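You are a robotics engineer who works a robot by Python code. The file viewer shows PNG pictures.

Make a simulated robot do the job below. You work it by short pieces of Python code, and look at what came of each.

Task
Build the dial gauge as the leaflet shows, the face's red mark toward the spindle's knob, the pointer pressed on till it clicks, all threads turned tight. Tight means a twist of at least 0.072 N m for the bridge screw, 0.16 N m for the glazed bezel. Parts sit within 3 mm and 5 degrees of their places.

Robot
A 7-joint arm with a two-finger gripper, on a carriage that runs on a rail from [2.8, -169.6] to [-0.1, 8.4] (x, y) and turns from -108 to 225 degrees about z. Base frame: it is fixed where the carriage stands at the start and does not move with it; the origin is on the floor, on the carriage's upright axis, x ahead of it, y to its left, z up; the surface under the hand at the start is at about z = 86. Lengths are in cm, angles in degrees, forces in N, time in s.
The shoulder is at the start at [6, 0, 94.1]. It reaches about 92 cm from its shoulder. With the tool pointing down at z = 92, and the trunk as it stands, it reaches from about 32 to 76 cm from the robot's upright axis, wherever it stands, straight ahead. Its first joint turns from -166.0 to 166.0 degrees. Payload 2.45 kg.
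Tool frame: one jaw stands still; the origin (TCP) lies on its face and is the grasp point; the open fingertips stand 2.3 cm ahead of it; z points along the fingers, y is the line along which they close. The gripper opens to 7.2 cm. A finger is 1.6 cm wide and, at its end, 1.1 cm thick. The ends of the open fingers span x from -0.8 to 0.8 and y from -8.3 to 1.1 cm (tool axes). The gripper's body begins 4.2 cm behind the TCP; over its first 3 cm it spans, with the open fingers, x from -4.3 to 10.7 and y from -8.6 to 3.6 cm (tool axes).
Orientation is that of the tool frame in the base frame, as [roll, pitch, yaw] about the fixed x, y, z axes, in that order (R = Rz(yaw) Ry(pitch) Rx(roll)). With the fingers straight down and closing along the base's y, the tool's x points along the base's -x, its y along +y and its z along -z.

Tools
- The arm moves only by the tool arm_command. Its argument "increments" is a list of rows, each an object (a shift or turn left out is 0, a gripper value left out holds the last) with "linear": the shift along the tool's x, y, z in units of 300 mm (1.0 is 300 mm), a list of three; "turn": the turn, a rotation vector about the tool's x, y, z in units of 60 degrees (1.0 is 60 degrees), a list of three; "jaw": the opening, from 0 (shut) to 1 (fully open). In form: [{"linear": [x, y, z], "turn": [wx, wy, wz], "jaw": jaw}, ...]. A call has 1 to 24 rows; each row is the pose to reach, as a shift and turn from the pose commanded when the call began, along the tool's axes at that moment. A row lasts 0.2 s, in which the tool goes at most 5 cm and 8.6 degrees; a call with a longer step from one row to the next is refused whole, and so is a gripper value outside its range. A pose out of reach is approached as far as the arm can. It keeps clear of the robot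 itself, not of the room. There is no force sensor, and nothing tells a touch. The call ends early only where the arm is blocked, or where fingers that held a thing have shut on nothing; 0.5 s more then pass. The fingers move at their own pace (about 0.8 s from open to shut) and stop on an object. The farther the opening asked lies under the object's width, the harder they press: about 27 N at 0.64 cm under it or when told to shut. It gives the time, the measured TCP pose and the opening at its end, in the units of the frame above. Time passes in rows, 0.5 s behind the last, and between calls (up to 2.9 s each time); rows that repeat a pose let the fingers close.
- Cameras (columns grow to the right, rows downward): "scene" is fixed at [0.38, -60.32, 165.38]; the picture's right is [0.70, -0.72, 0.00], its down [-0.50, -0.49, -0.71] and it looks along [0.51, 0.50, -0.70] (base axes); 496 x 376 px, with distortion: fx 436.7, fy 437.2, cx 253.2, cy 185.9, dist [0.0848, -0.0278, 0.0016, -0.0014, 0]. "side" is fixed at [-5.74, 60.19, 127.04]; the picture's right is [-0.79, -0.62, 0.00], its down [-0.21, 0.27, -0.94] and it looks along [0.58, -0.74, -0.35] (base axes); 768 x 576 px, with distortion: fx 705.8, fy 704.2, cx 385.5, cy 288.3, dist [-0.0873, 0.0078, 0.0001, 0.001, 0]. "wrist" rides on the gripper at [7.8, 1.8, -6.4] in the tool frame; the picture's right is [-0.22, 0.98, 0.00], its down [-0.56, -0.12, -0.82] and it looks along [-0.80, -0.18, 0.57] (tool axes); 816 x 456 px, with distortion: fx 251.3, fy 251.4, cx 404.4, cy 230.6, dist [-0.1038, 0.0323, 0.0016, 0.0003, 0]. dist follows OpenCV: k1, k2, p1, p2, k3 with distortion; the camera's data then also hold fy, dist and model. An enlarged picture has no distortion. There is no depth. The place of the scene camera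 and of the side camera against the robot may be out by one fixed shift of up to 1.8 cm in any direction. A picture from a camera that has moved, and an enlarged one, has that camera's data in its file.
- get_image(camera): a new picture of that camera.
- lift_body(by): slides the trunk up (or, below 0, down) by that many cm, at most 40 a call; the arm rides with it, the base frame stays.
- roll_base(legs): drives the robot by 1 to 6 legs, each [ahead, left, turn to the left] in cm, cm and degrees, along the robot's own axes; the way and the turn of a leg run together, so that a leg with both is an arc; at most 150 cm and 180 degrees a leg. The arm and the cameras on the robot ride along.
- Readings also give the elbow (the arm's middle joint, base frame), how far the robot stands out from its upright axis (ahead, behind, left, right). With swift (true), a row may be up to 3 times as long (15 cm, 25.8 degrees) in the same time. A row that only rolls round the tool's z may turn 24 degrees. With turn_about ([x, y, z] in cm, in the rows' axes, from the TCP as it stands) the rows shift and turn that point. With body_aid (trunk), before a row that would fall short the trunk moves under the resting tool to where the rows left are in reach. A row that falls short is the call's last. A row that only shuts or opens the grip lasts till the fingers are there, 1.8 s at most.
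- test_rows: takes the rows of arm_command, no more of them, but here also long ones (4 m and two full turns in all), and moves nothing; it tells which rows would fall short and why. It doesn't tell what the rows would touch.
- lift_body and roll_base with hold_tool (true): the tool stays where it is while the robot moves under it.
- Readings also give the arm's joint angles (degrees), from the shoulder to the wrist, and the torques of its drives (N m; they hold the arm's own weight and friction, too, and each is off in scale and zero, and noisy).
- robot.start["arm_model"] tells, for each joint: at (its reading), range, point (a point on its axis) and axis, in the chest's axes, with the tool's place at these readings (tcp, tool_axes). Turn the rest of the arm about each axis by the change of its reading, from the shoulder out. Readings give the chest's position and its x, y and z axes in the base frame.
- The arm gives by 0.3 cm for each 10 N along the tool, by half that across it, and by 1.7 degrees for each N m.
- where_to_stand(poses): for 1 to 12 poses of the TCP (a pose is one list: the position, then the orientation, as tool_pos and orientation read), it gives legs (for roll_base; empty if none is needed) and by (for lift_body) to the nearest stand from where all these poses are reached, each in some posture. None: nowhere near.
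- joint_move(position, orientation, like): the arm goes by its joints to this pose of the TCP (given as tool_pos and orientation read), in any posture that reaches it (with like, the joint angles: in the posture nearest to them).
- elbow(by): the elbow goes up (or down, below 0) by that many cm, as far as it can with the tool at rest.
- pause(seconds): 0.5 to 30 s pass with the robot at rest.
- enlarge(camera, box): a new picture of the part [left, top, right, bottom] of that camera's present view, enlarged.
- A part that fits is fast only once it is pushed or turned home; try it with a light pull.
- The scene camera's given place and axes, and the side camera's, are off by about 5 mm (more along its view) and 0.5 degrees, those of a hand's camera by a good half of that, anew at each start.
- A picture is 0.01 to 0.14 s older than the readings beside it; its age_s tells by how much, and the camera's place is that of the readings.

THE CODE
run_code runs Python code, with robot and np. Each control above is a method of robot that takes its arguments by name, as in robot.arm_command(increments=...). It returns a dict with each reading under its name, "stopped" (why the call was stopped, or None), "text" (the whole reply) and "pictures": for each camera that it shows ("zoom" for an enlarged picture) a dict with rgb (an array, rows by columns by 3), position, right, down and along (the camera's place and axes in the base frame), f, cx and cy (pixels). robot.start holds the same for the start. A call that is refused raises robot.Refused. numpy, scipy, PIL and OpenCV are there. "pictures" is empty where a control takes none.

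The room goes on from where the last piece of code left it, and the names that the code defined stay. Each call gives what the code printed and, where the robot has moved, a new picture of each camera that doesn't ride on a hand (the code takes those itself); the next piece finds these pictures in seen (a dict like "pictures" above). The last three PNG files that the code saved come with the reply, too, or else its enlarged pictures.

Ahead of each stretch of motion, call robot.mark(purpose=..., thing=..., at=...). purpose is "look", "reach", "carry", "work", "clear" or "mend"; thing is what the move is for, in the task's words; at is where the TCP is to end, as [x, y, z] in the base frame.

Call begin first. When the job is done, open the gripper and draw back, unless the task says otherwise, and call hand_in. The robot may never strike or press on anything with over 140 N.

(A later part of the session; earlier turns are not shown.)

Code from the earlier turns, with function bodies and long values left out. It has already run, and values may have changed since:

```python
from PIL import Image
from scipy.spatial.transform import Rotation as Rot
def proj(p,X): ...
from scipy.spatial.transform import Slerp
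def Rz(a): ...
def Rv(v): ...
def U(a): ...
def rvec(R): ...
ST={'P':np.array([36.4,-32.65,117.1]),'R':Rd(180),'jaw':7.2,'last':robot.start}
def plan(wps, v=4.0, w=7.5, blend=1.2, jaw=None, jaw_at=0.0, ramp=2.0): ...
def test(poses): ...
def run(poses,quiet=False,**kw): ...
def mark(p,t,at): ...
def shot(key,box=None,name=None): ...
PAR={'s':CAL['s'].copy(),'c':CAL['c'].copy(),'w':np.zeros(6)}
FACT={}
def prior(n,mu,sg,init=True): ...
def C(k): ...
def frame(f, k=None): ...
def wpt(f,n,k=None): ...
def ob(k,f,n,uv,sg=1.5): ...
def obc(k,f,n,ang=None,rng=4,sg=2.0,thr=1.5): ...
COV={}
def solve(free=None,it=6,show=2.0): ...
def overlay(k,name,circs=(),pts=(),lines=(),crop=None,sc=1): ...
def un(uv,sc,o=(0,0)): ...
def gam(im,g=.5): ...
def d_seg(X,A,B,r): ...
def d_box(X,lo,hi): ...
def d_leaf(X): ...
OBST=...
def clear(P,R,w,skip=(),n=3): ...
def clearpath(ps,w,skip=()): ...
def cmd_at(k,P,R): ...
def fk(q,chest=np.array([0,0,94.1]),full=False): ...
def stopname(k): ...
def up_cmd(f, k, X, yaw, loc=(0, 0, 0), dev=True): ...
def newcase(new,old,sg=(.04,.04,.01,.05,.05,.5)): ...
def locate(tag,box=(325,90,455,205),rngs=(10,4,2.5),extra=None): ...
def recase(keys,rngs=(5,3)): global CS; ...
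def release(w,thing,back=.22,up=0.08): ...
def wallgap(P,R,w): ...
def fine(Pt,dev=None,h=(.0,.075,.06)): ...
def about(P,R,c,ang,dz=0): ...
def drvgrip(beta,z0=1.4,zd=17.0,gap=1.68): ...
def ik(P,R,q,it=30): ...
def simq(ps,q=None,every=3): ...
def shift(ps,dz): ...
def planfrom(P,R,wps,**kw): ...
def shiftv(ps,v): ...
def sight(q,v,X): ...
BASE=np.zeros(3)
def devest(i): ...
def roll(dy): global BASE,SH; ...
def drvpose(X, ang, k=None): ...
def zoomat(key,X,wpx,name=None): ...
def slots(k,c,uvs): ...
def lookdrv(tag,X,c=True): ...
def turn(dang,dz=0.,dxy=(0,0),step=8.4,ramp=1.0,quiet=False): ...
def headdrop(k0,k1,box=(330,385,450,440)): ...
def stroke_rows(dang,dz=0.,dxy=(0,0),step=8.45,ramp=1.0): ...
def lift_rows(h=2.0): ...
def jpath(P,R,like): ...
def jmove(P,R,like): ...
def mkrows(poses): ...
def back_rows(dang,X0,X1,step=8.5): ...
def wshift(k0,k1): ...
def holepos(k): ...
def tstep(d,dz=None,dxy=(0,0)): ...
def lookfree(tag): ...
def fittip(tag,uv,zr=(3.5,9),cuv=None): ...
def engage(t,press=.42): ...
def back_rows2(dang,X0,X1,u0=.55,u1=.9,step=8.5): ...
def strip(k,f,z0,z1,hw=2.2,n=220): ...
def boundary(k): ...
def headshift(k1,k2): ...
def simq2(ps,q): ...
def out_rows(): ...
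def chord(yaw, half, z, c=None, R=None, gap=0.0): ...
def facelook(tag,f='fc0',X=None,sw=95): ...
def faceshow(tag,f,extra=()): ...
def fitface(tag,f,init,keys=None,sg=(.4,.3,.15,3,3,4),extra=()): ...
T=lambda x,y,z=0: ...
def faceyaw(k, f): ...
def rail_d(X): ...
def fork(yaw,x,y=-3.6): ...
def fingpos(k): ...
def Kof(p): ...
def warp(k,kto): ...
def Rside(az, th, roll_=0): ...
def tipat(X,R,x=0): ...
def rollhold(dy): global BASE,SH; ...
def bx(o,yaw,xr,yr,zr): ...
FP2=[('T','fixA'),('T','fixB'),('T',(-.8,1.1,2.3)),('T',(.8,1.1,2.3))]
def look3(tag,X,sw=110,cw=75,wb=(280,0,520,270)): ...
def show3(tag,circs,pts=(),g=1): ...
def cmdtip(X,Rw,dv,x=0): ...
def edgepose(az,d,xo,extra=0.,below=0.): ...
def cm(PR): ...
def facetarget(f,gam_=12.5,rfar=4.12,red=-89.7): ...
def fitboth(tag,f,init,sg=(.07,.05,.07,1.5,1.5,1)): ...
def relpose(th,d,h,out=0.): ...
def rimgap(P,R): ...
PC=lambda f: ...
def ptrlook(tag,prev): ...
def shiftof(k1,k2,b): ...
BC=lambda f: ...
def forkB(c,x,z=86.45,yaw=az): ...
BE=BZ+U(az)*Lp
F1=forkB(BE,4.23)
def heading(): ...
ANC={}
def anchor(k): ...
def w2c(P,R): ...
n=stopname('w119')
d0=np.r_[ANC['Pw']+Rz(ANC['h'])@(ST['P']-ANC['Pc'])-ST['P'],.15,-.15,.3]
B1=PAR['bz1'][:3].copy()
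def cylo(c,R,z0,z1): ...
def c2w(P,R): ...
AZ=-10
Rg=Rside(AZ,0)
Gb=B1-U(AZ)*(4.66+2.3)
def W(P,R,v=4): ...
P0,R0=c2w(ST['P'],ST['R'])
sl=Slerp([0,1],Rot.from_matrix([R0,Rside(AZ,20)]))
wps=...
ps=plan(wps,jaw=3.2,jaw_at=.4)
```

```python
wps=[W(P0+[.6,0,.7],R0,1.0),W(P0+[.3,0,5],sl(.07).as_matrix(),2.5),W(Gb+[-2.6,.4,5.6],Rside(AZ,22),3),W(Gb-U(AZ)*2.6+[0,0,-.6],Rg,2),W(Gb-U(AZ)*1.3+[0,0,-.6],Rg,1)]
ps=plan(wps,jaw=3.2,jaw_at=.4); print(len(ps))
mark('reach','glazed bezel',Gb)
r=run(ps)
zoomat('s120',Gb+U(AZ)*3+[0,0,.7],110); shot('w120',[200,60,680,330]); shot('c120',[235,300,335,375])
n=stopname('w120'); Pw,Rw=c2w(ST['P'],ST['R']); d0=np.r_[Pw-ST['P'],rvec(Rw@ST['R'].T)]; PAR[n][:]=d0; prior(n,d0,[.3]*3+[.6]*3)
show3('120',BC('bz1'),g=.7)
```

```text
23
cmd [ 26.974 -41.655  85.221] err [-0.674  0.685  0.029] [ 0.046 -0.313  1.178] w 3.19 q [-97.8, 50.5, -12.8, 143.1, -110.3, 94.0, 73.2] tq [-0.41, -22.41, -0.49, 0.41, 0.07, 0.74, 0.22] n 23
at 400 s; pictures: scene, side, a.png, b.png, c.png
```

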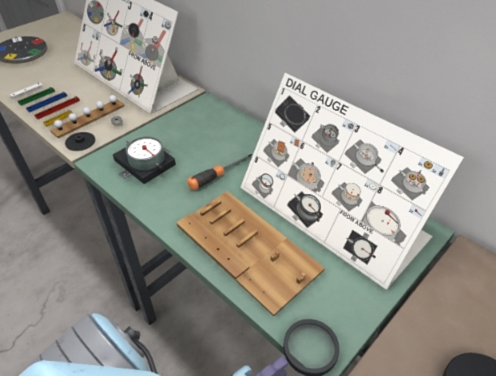

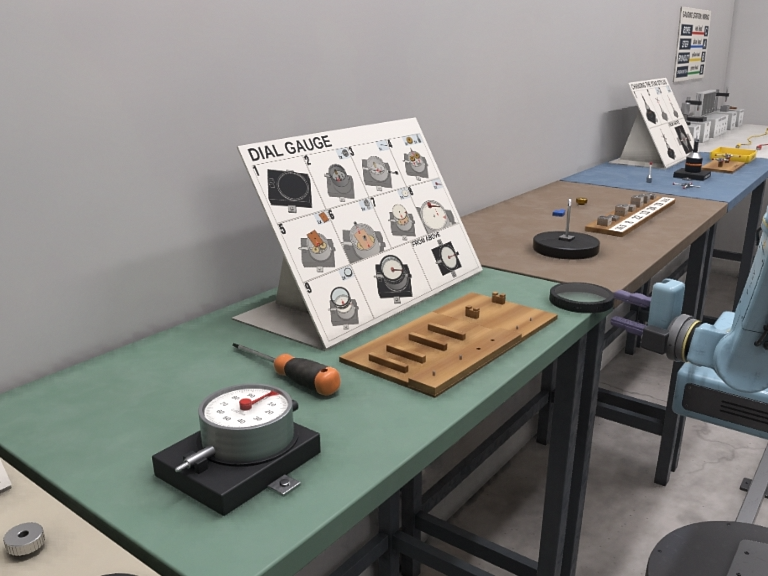

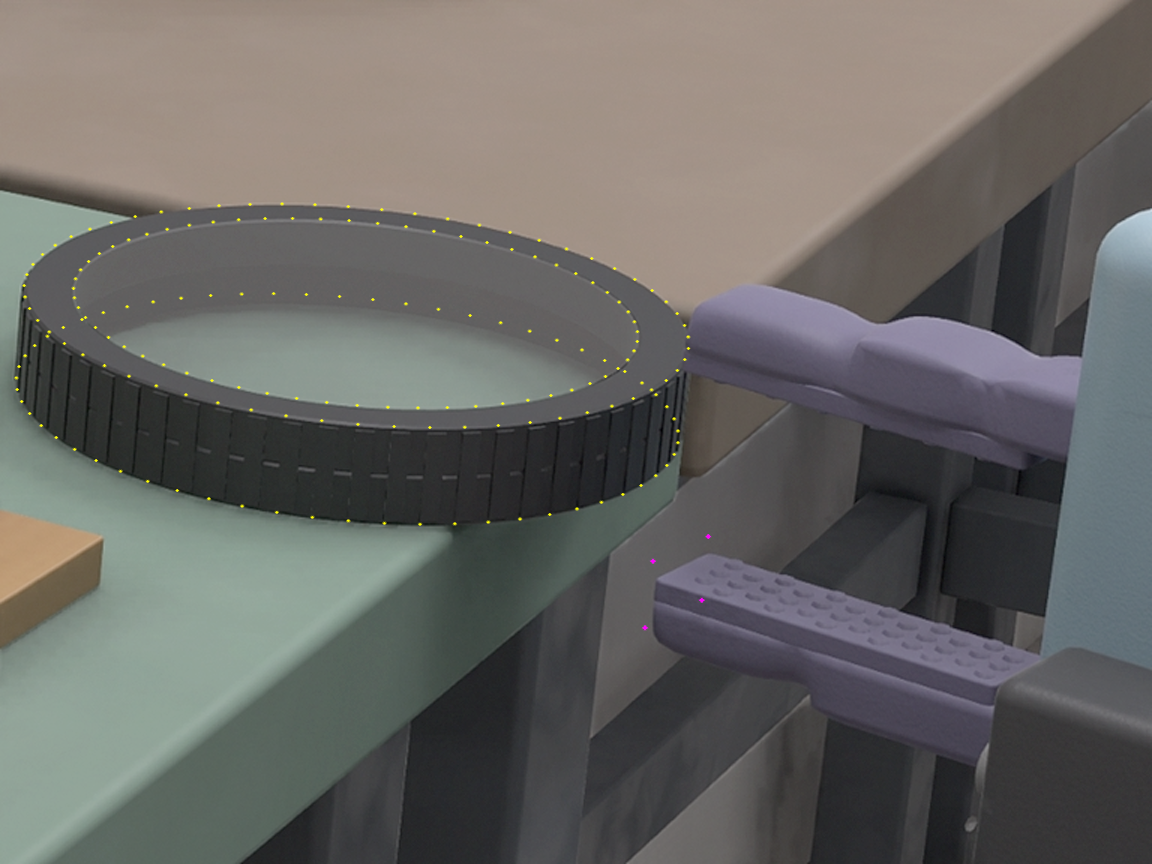

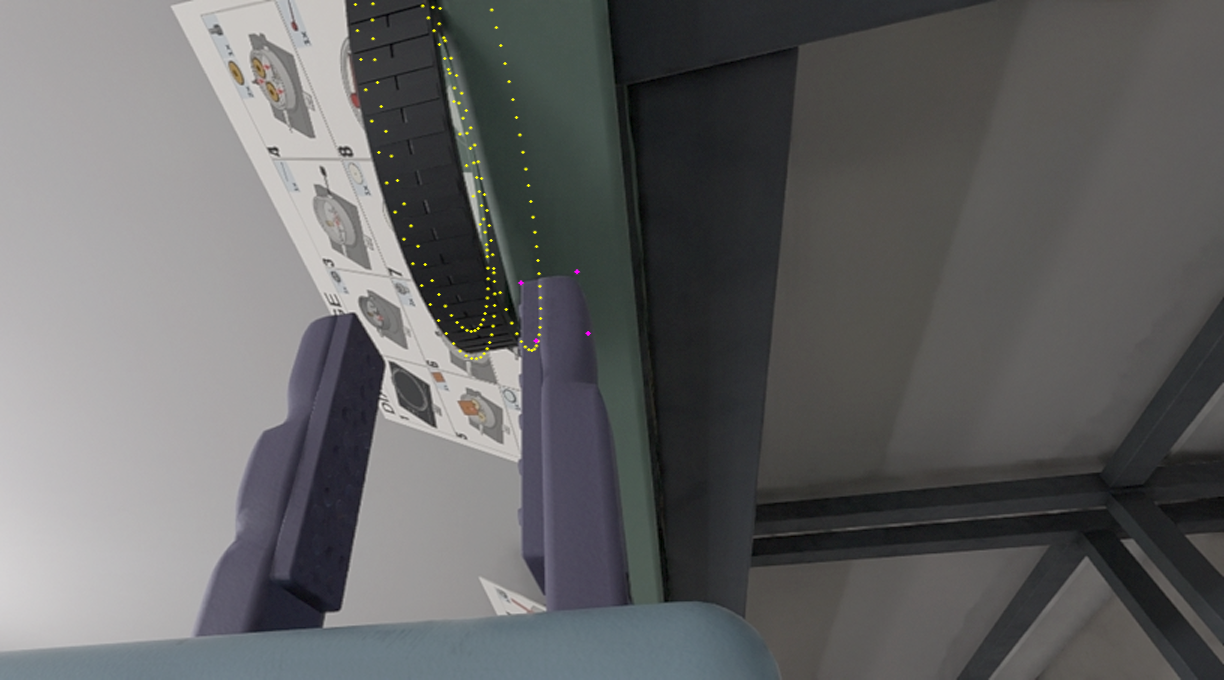

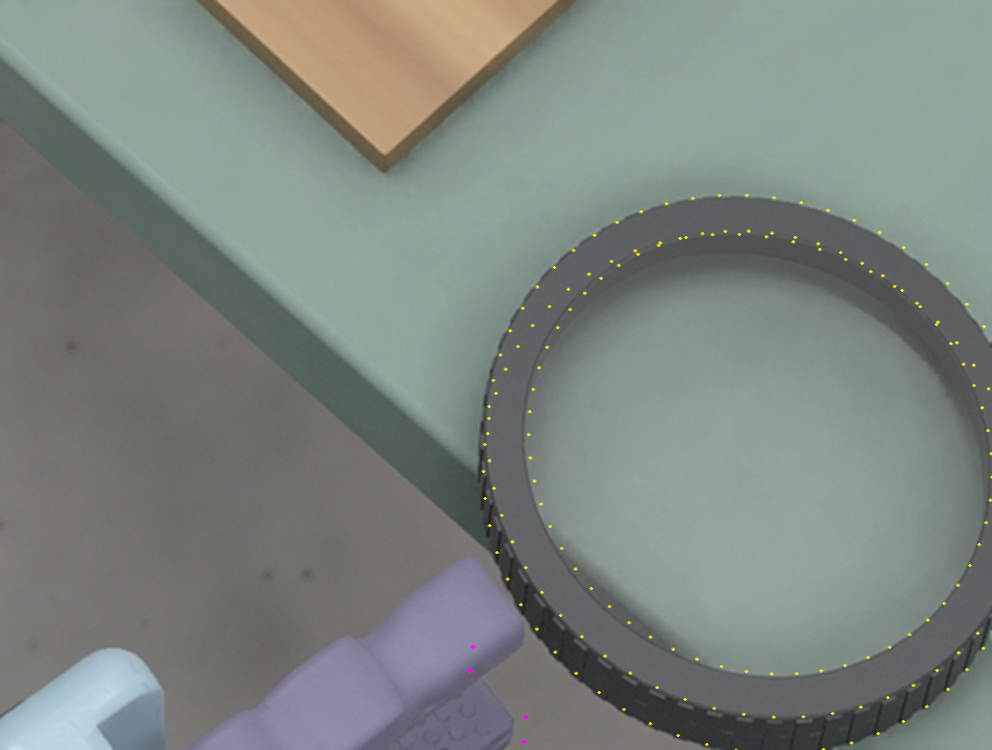

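```python
print({p:PAR[p] for p in('fixA','fixB','opA','opB')})
shot('w120b',[260,0,500,230])
cp=C('w120')['position']; print(cp, np.degrees(np.arctan2(*(cp-B1)[1::-1])), np.linalg.norm((cp-B1)[:2]))
for p in('fixA','fixB'): print(p,(proj(C('s120'),wpt('T',p,'s120'))+.5)*1.5-.5,(proj(C('c120'),wpt('T',p,'c120'))+.5)*2-.5)
pa,pb=('fixA','fixB') if PAR['fixA'][0]>0 else ('fixB','fixA')
ob('s120','T',pa,un((709,554),1.5),sg=1.5); ob('s120','T',pb,un((654,581),1.5),sg=1.5)
ob('c120','T',pa,un((513,718),2),sg=2)
solve([n]); print(PAR[n])
for rng in(6,3):
    for k in('w120','w120b'):
        obc(k,'bz1','bzo',ang=np.arange(140,262,3.),rng=rng); obc(k,'bz1','bzb',ang=np.arange(215,262,3.),rng=rng)
    for k in('s120','c120'):
        for c in('bzo','bzi'): obc(k,'bz1',c,rng=rng)
    solve([n,'bz1'],show=3); print(PAR[n],COV[n],PAR['bz1'])
Image.fromarray(gam(overlay('w120b',None,BC('bz1'),FP2,sc=2),.55)).save('b.png')
Image.fromarray(gam(overlay('w120b',None,[],[],sc=2),.5)).save('a.png')
```

```text
{'fixA': array([0.769, 0.047, 2.3  ]), 'fixB': array([-0.786,  0.019,  2.303]), 'opA': array([ 0.806, -7.194,  2.292]), 'opB': array([-0.785, -7.19 ,  2.305])}
[ 18.817 -47.737  83.728] -161.8274466415352 16.43240649225795
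fixA [707.798 536.075] [525.69  716.487]
fixB [652.501 560.682] [472.779 646.392]
[-0.795  0.662 -0.065 -0.091  0.051  0.753]
[-0.795  0.67  -0.062  0.093 -0.402  0.331] [0.022 0.049 0.03  0.265 0.381 0.409] [ 34.419 -42.604  85.966  -0.062  -0.022   0.   ]
[-0.796  0.672 -0.059  0.172 -0.392  0.287] [0.023 0.049 0.03  0.258 0.373 0.405] [ 34.419 -42.604  85.967  -0.058  -0.024   0.   ]
at 400 s; pictures: b.png, a.png
```

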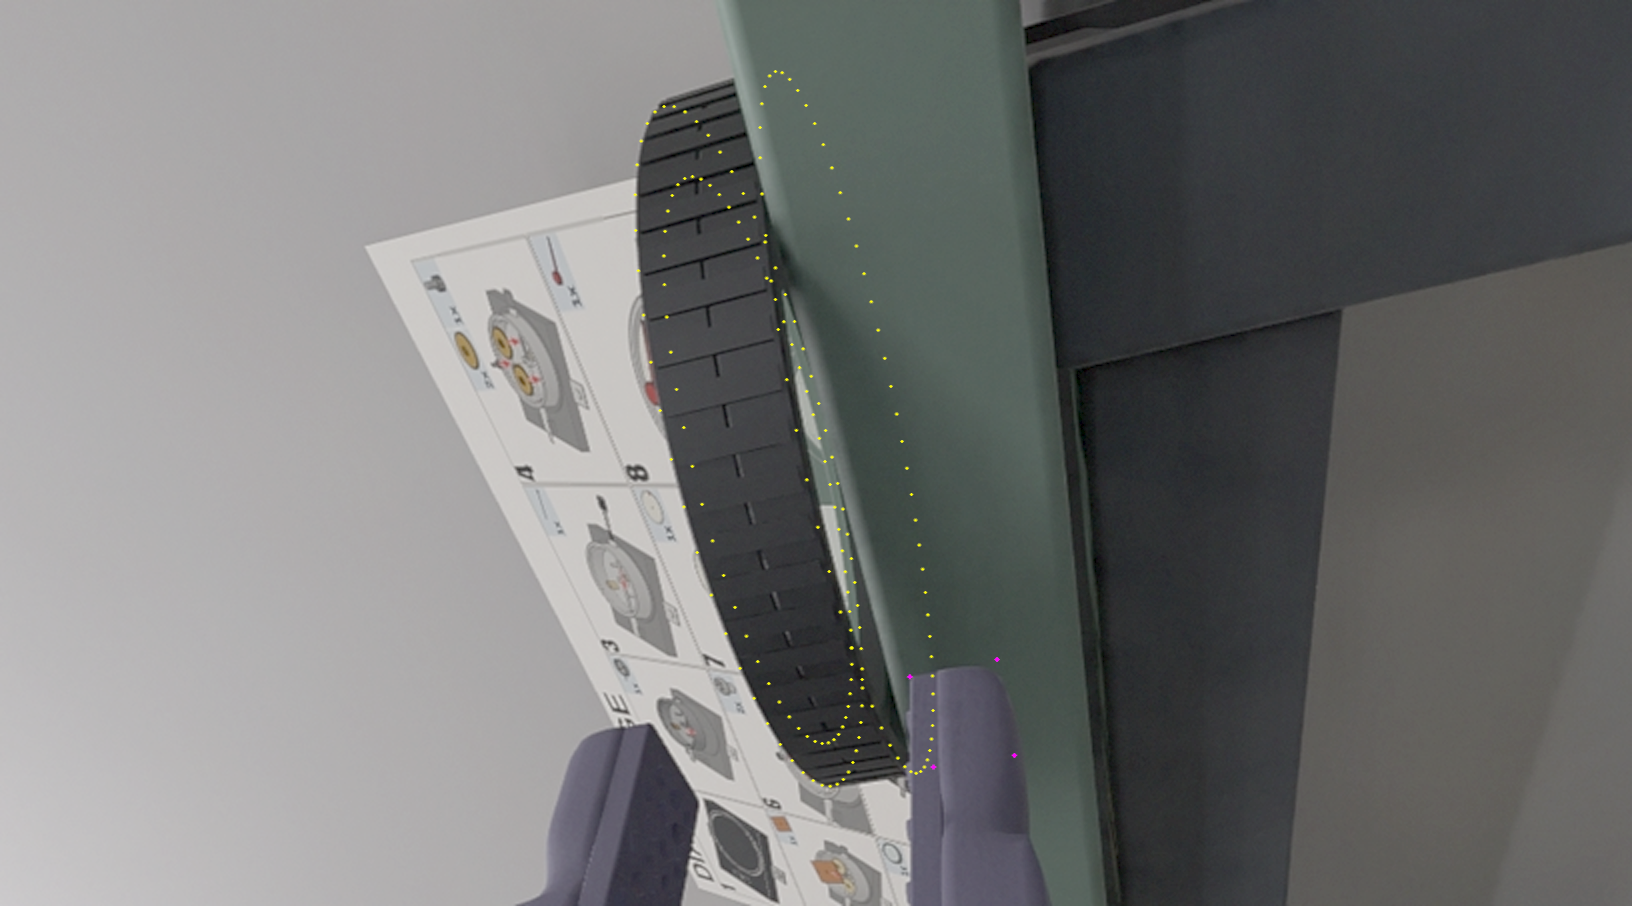

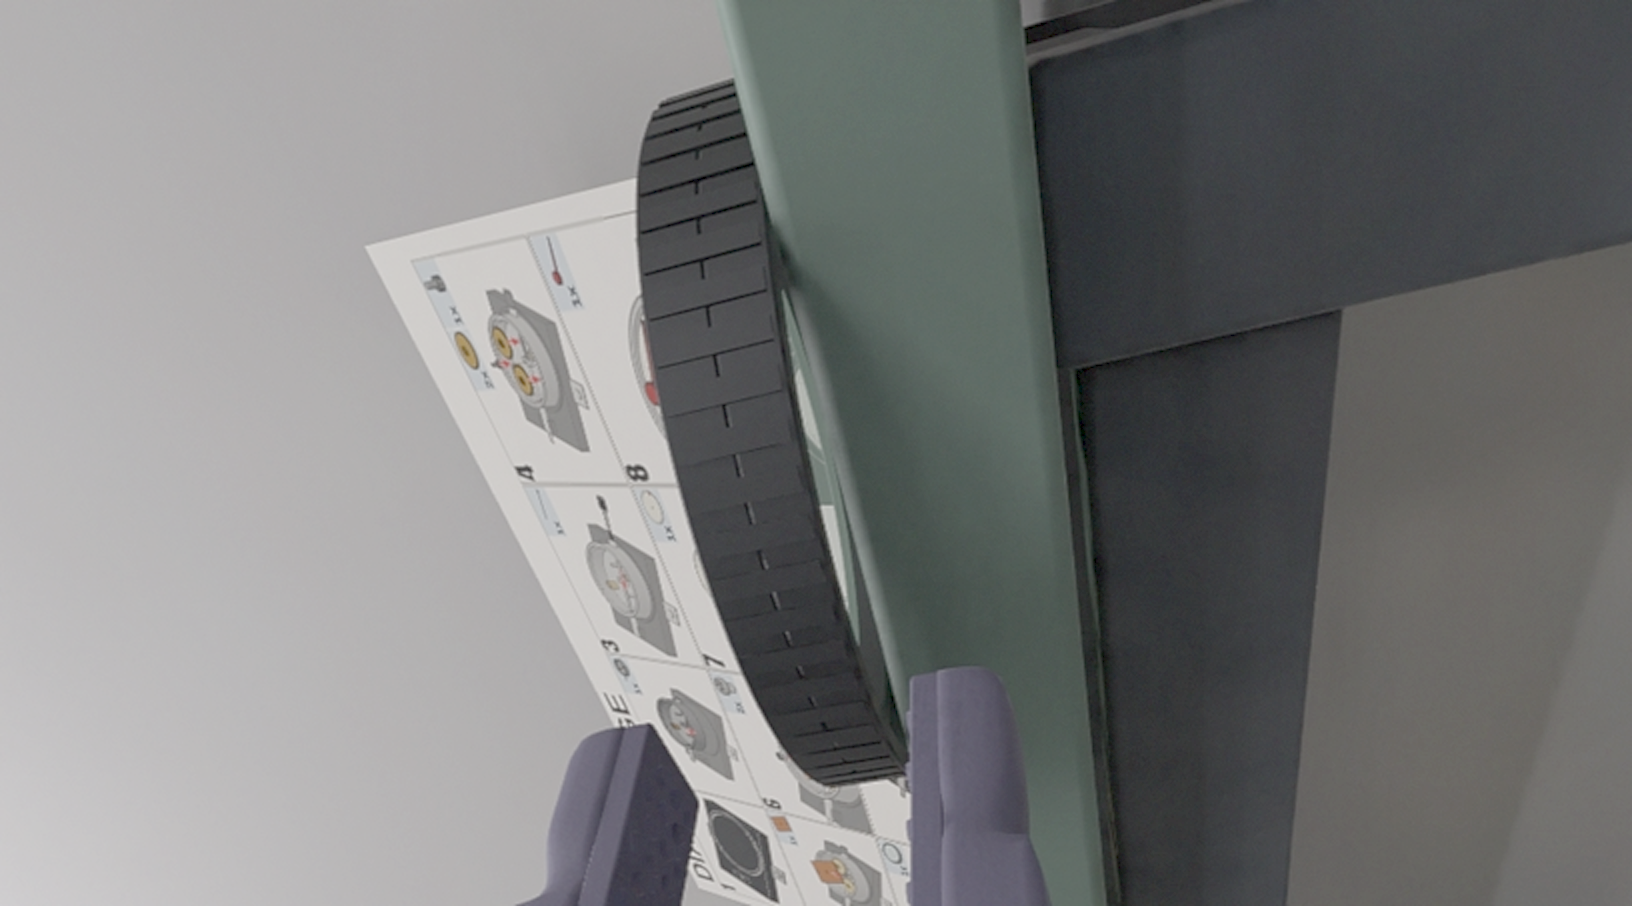

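```python
B1=PAR['bz1'][:3].copy(); anchor('w120'); ANC['dR']=Rv([.1,-.3,.5])
Gb=B1-U(AZ)*(4.65+2.3)+[0,0,-.02]
g=w2c(Gb,Rg); gm=w2c(Gb-U(AZ)*.2+[0,0,-.25],Rg)
print(g[0]-ST['P'])
mark('reach','glazed bezel',Gb)
r=run(plan([(gm[0],gm[1],.7),(g[0],g[1],.3)],ramp=1.5,jaw=2.3))
def newstop(k,sp=.06,sr=.25):
    n=stopname(k); d0=np.r_[ANC['Pw']+Rz(ANC['h'])@(ST['P']-ANC['Pc'])-ST['P'],rvec(ANC['dR'])]; PAR[n][:]=d0; prior(n,d0,[sp]*3+[sr]*3); return n
zoomat('s121',Gb+U(AZ)*3+[0,0,.7],110); shot('c121',[255,300,355,375]); shot('w121',[260,0,500,230]); n=newstop('w121')
for rng in(6,3):
    obc('w121','bz1','bzo',ang=np.arange(185,262,3.),rng=rng); obc('w121','bz1','bzb',ang=np.arange(215,250,3.),rng=rng); solve([n]); print(PAR[n],COV[n])
tp=wpt('T',(0,0,2.3),'w121'); print('tip',tp,np.linalg.norm((tp-B1)[:2]),tp[2]-B1[2])
show3('121',BC('bz1'),g=.6)
```

```text
[ 1.389 -0.437  0.785]
cmd [ 28.363 -42.092  86.005] err [-0.543  0.722  0.185] [ 0.153 -0.004  0.9  ] w 2.3 q [-96.2, 49.0, -14.5, 144.1, -113.0, 92.9, 73.3] tq [-1.79, -20.79, -0.59, -0.44, 0.17, 0.95, 0.22] n 5
[-0.777  0.623 -0.081  0.057 -0.381  0.355] [0.053 0.039 0.024 0.22  0.235 0.232]
[-0.775  0.621 -0.082  0.055 -0.388  0.352] [0.053 0.039 0.024 0.218 0.235 0.231]
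tip [ 29.852 -41.876  85.927] 4.624457775779032 -0.0400875069212816
at 402 s; pictures: scene, side, a.png, b.png, c.png
```

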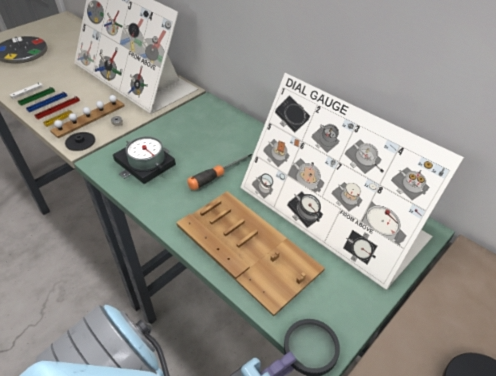

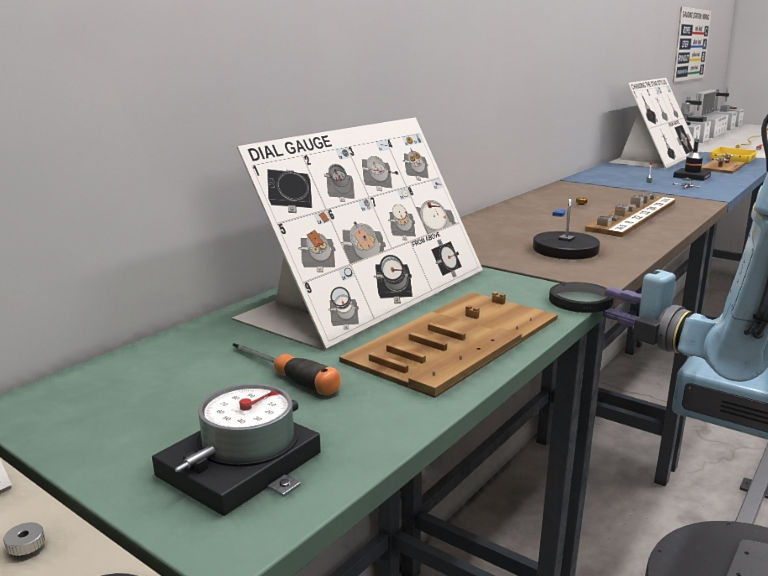

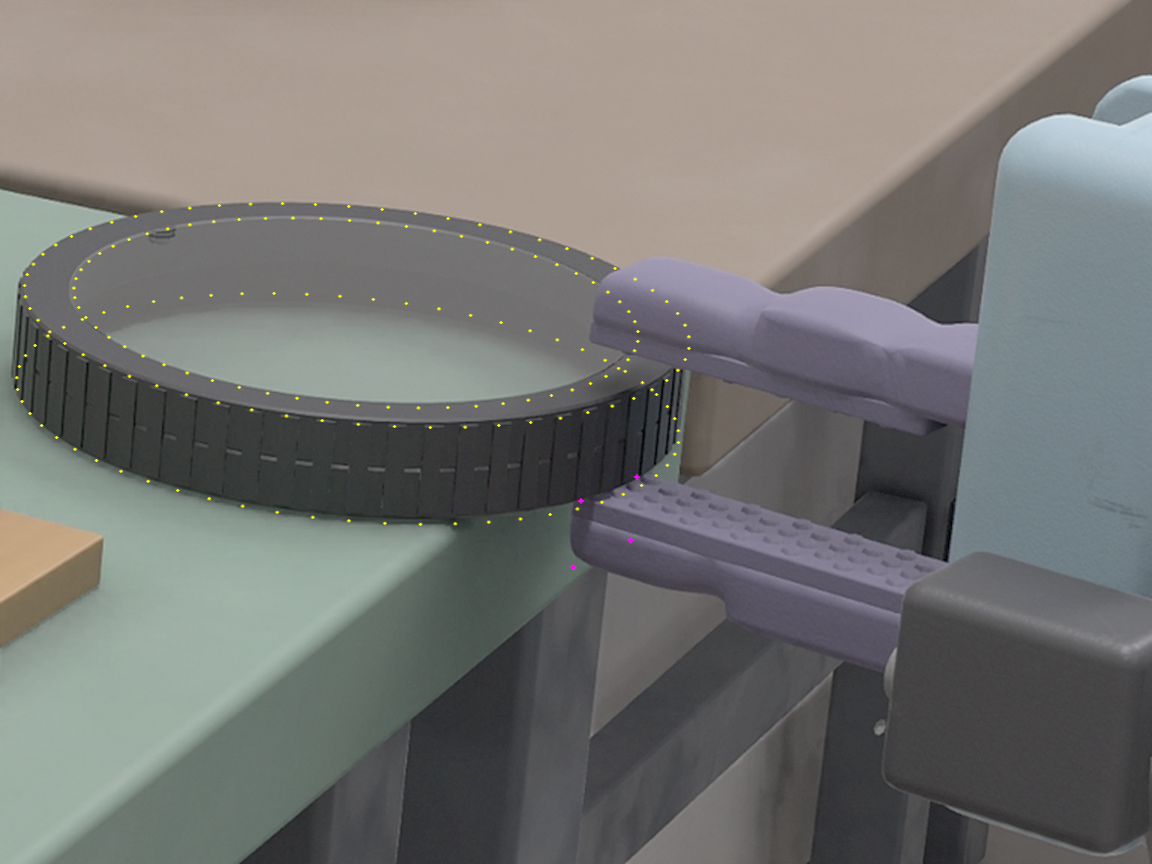

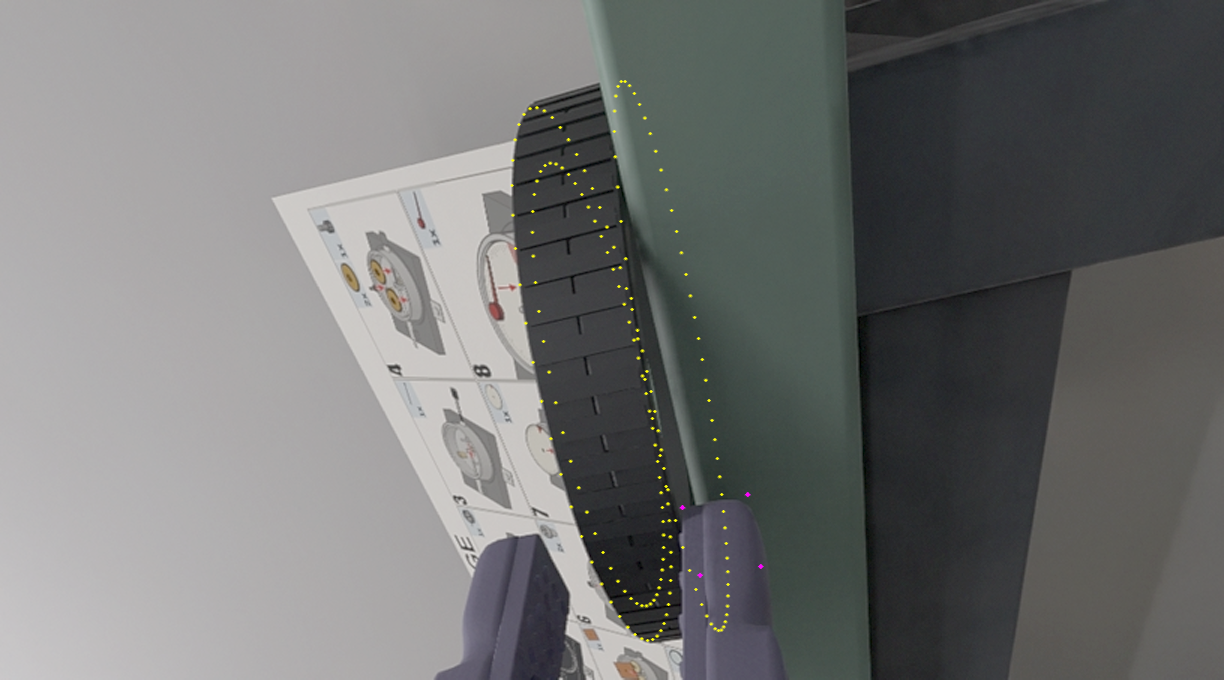

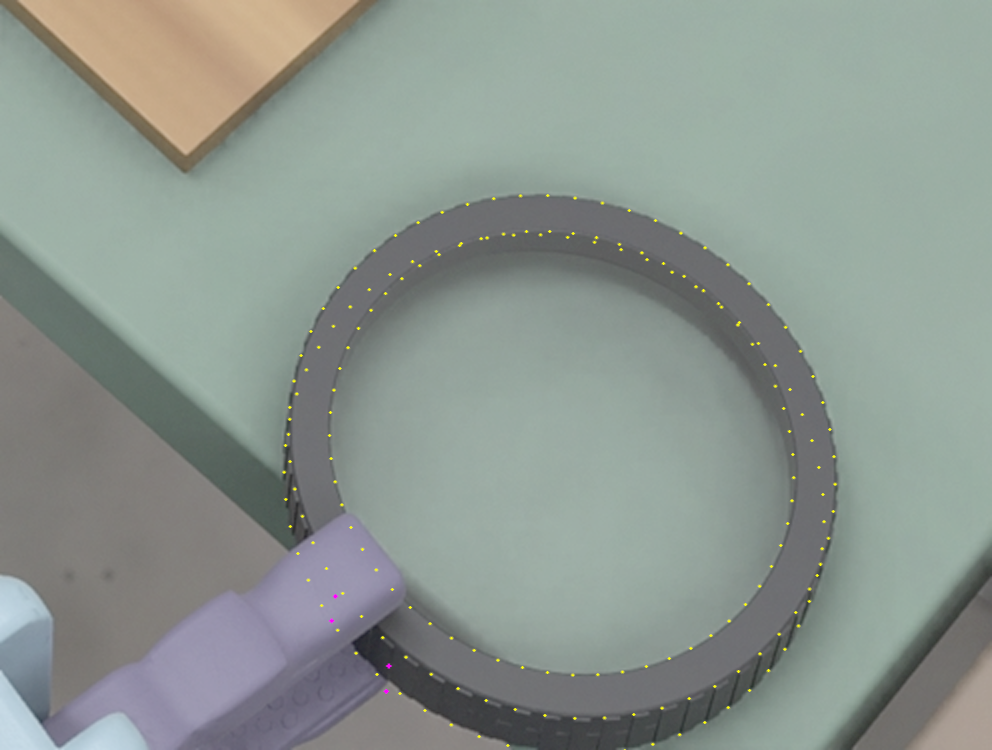

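```python
for key in list(FACT):
    if key[0]=='ci' and key[1]=='w121': FACT.pop(key)
prior('bz2',PAR['bz1']+[0,0,.05,0,.6,0],[.08,.08,.1,.5,1,.01])
d0=PAR[stopname('w120')]+[.131,.037,.156,.1,.3,-.2]; PAR[n][:]=d0; prior(n,d0,[.07]*3+[.25]*3)
for rng in(6,3):
    obc('w121','bz2','bzo',ang=np.arange(135,268,3.),rng=rng); obc('w121','bz2','bzb',ang=np.arange(215,250,3.),rng=rng)
    for k in('s121','c121'):
        for c in('bzo','bzi'): obc(k,'bz2',c,ang=np.arange(-130,140,6.),rng=rng)
    obc('s121','bz2','bzb',ang=np.arange(60,160,6.),rng=rng); obc('c121','bz2','bzb',ang=np.arange(185,220,4.),rng=rng)
    solve([n,'bz2']); print(PAR[n],COV[n],PAR['bz2'])
def tipin(f,k):
    P,R=frame(f,k); t=R.T@(wpt('T',(0,0,2.3),k)-P); return np.hypot(t[0],t[1]),t[2]
print(tipin('bz2','w121'))
zoomat('s121z',wpt('T',(0,-.8,2.3),'w121'),50); shot('w121z',[370,150,440,210])
for k,nm in(('s121z','a.png'),('w121z','b.png'),('w121','c.png')): Image.fromarray(gam(overlay(k,None,BC('bz2'),FP2,sc=1.5),.5)).save(nm)
```

```text
[-0.64   0.678  0.043  0.18  -0.149  0.048] [0.049 0.034 0.027 0.196 0.227 0.233] [ 34.45  -42.602  86.011  -0.055   0.52    0.   ]
[-0.661  0.672  0.044  0.237 -0.129  0.033] [0.048 0.034 0.026 0.196 0.227 0.233] [ 34.449 -42.601  86.015  -0.031   0.549   0.   ]
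(np.float64(4.549101096856573), np.float64(-0.015657659661879198))
at 402 s; pictures: a.png, b.png, c.png
```

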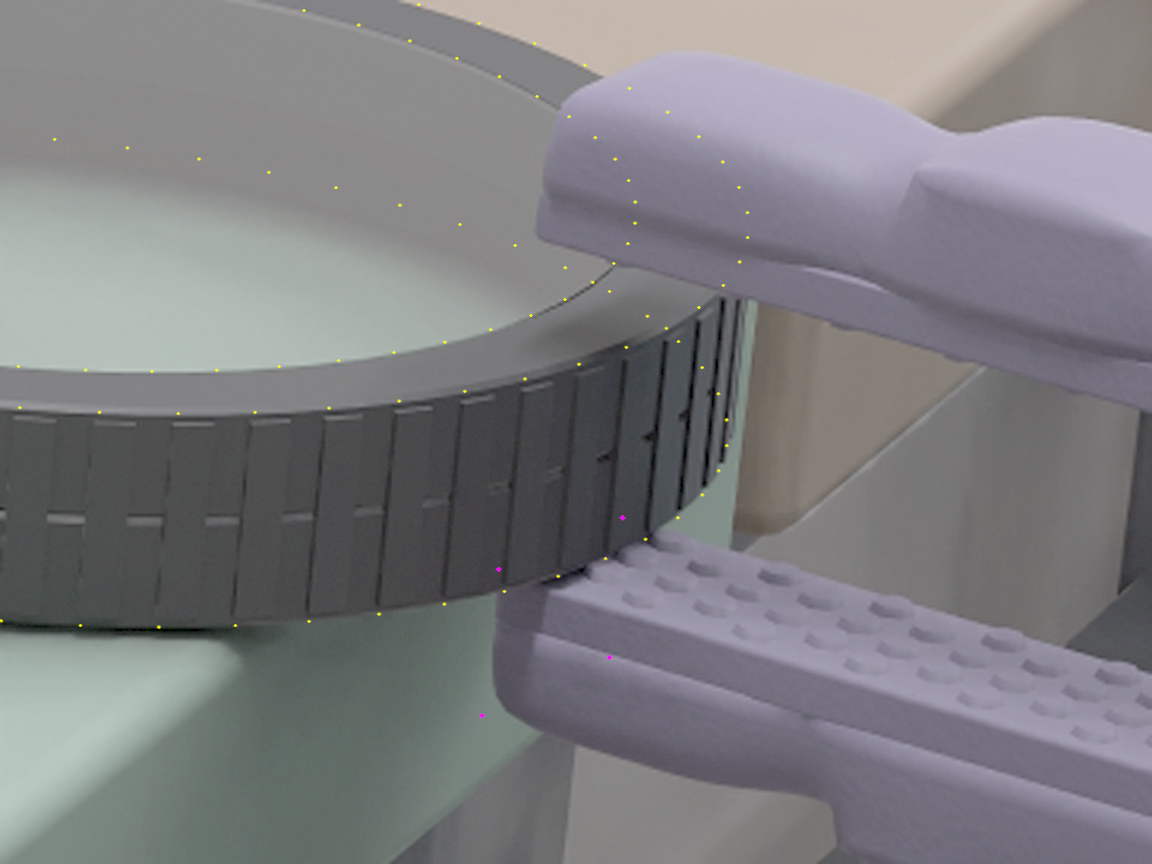

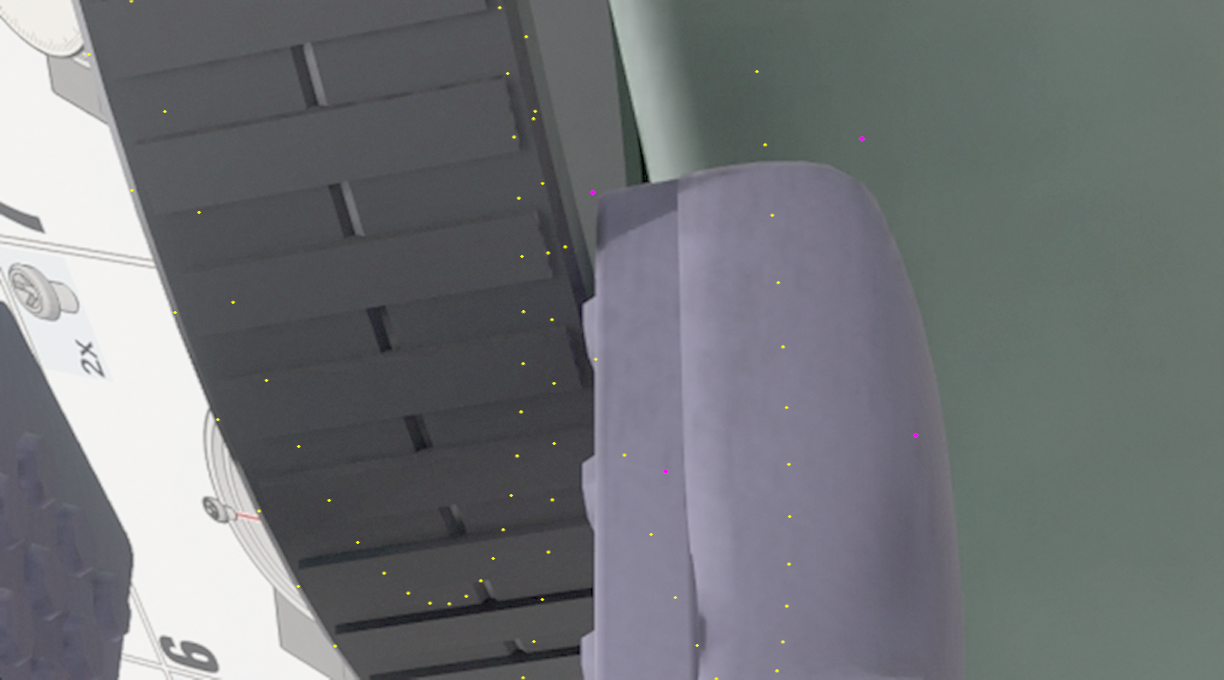

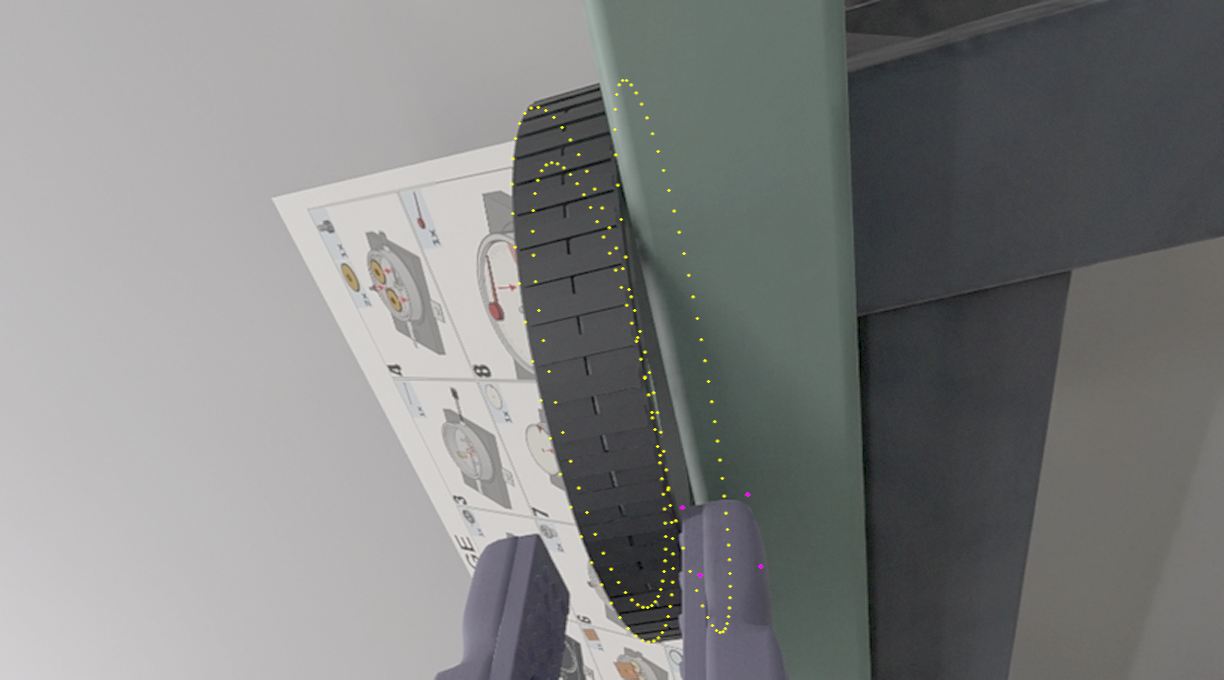

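```python
mark('reach','glazed bezel',Gb)
P=ST['P'].copy(); R=ST['R'].copy(); zt=R[:,2]
r=run([(P+[0,0,-.14],R,None),(P+[0,0,-.17]-zt*.05,R,None),(P+[0,0,-.14]-zt*.11,R,None)])
def bzlook(tag,old,new,sp=.07,sb=(.05,.05,.08,.5,.8,.01)):
    global n
    d0=PAR[n].copy()
    zoomat('s'+tag,Gb+U(AZ)*3+[0,0,.7],110); shot('c'+tag,[255,300,355,375]); shot('w'+tag,[260,0,500,230]); n=stopname('w'+tag); PAR[n][:]=d0; prior(n,d0,[sp]*3+[.25]*3)
    prior(new,PAR[old],sb)
    for rng in(6,3):
        obc('w'+tag,new,'bzo',ang=np.arange(135,268,3.),rng=rng); obc('w'+tag,new,'bzb',ang=np.arange(215,250,3.),rng=rng)
        for k in('s'+tag,'c'+tag):
            for c in('bzo','bzi'): obc(k,new,c,ang=np.arange(-130,140,6.),rng=rng)
        obc('s'+tag,new,'bzb',ang=np.arange(60,160,6.),rng=rng); obc('c'+tag,new,'bzb',ang=np.arange(185,220,4.),rng=rng)
        solve([n,new])
    print(PAR[n],COV[n],PAR[new],tipin(new,'w'+tag))
bzlook('122','bz1','bz3')
zoomat('s122z',wpt('T',(0,-.8,2.3),'w121'),50); shot('w122z',[370,150,440,210])
for k,nm in(('s122z','a.png'),('w122z','b.png'),('c122','c.png')): Image.fromarray(gam(overlay(k,None,BC('bz3'),FP2,sc=1.5 if k[0]!='c' else 2),.5)).save(nm)
```

```text
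cmd [ 28.255 -42.072  85.866] err [-0.475  0.752  0.224] [ 0.119 -0.201  1.   ] w 2.3 q [-96.3, 49.3, -14.3, 143.9, -112.7, 93.0, 73.3] tq [-1.28, -21.95, -0.66, -0.63, 0.11, 0.87, 0.17] n 3
[-0.622  0.663 -0.007  0.165 -0.13   0.03 ] [0.048 0.034 0.026 0.195 0.225 0.233] [ 34.433 -42.596  85.972  -0.117   0.043   0.   ] (np.float64(4.602881434186935), np.float64(-0.12229943171855272))
at 403 s; pictures: scene, side, a.png, b.png, c.png
```

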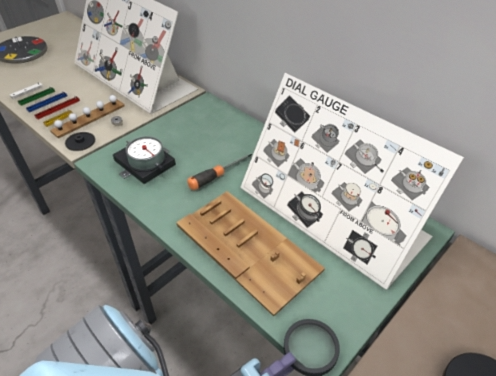

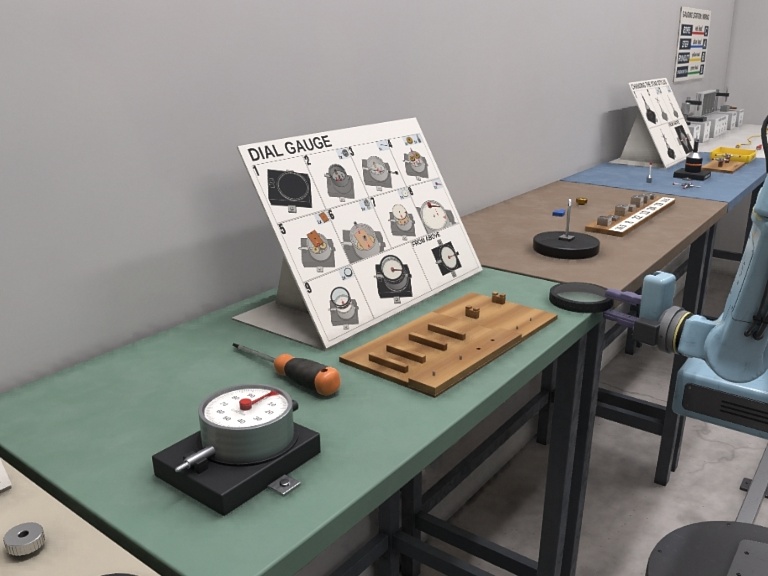

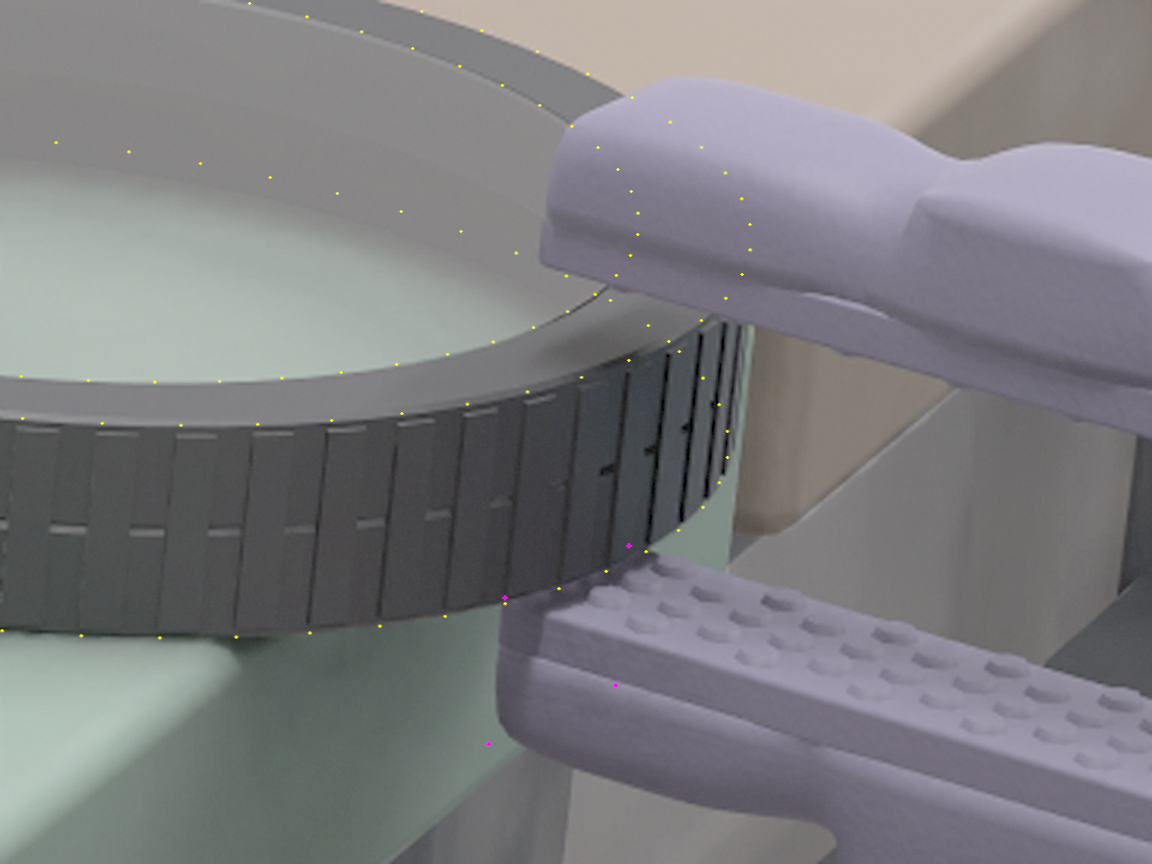

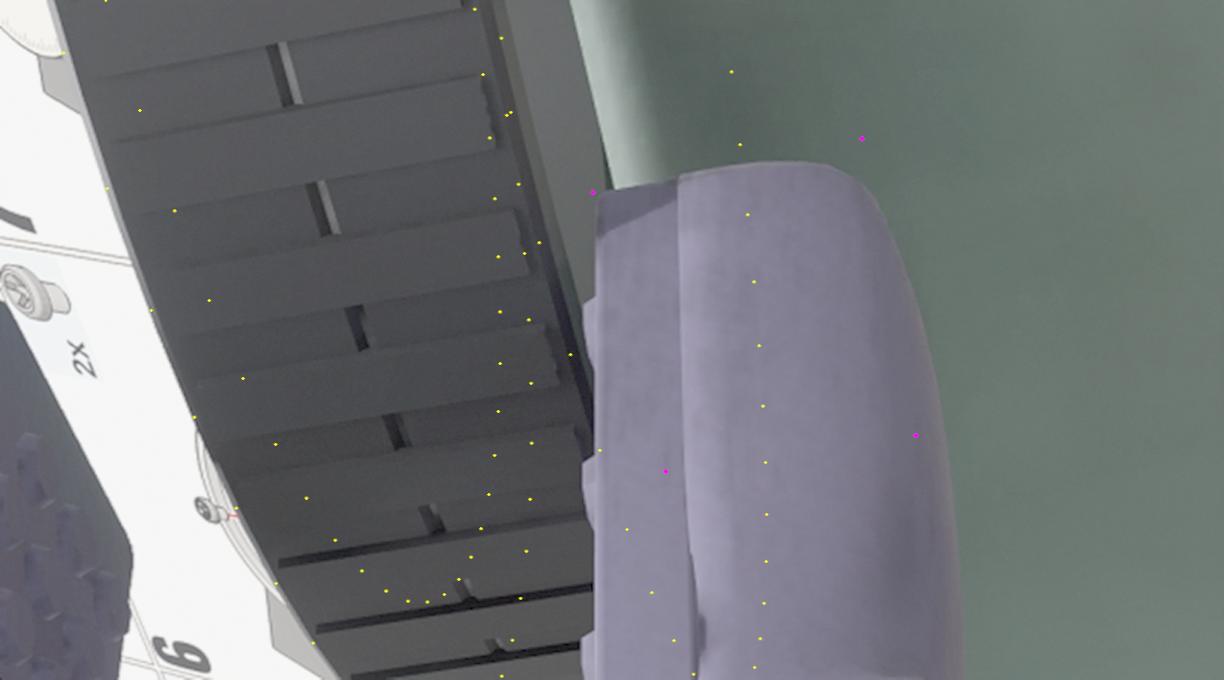

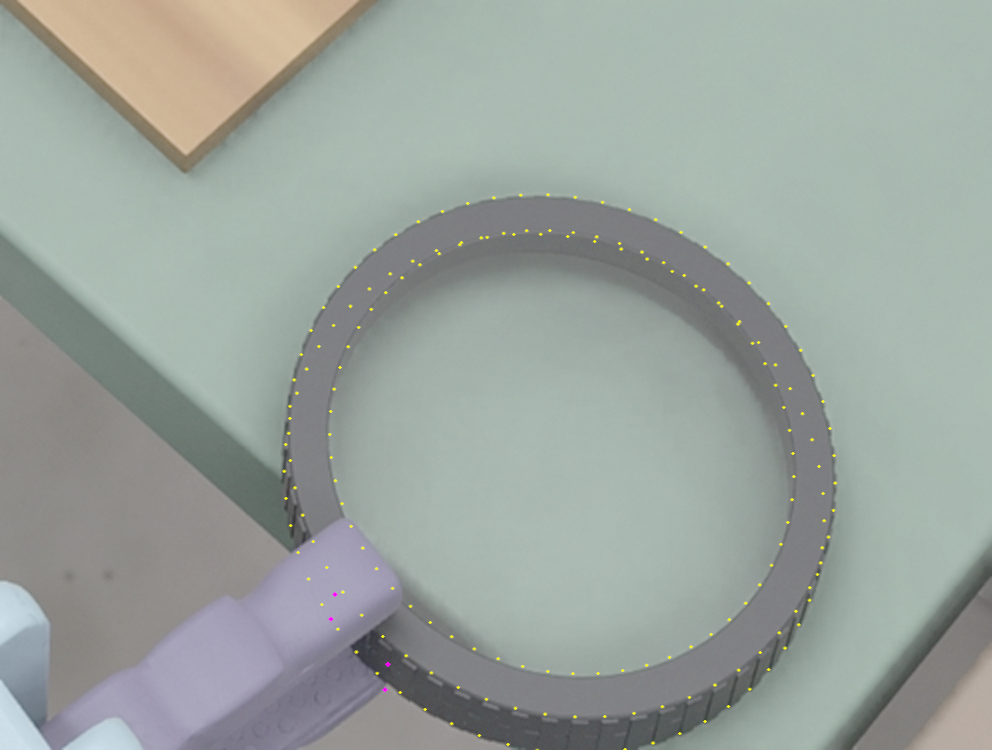

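```python
P=ST['P'].copy()
r=run([(P-zt*.12+[0,0,.02],R,None),(P+[0,0,.06]-zt*.11,R,None)])
bzlook('123','bz3','bz4',sb=(.02,.02,.03,.2,.3,.01))
zoomat('s123z',wpt('T',(0,-.8,2.3),'w121'),50); shot('w123z',[370,150,440,210])
print(shiftof('s122z','s123z',(400,380,700,520)))
for k,nm in(('s123z','a.png'),('w123z','b.png')): Image.fromarray(gam(overlay(k,None,BC('bz4'),FP2,sc=1.5 if k[0]!='c' else 2),.5)).save(nm)
```

```text
cmd [ 28.147 -42.052  85.927] err [-0.537  0.722 -0.047] [ 0.119 -0.201  1.   ] w 2.3 q [-96.5, 49.2, -14.2, 143.9, -112.5, 93.1, 73.2] tq [-0.77, -21.88, -1.12, -0.12, 0.09, 0.82, 0.21] n 2
[-0.63   0.688 -0.015  0.248 -0.109  0.066] [0.051 0.034 0.027 0.194 0.227 0.232] [ 34.434 -42.6    85.971  -0.126   0.01    0.   ] (np.float64(4.727384884035962), np.float64(-0.06769822457602284))
(array([17. ,  3.6]), 0.98)
at 403 s; pictures: scene, side, a.png, b.png
```

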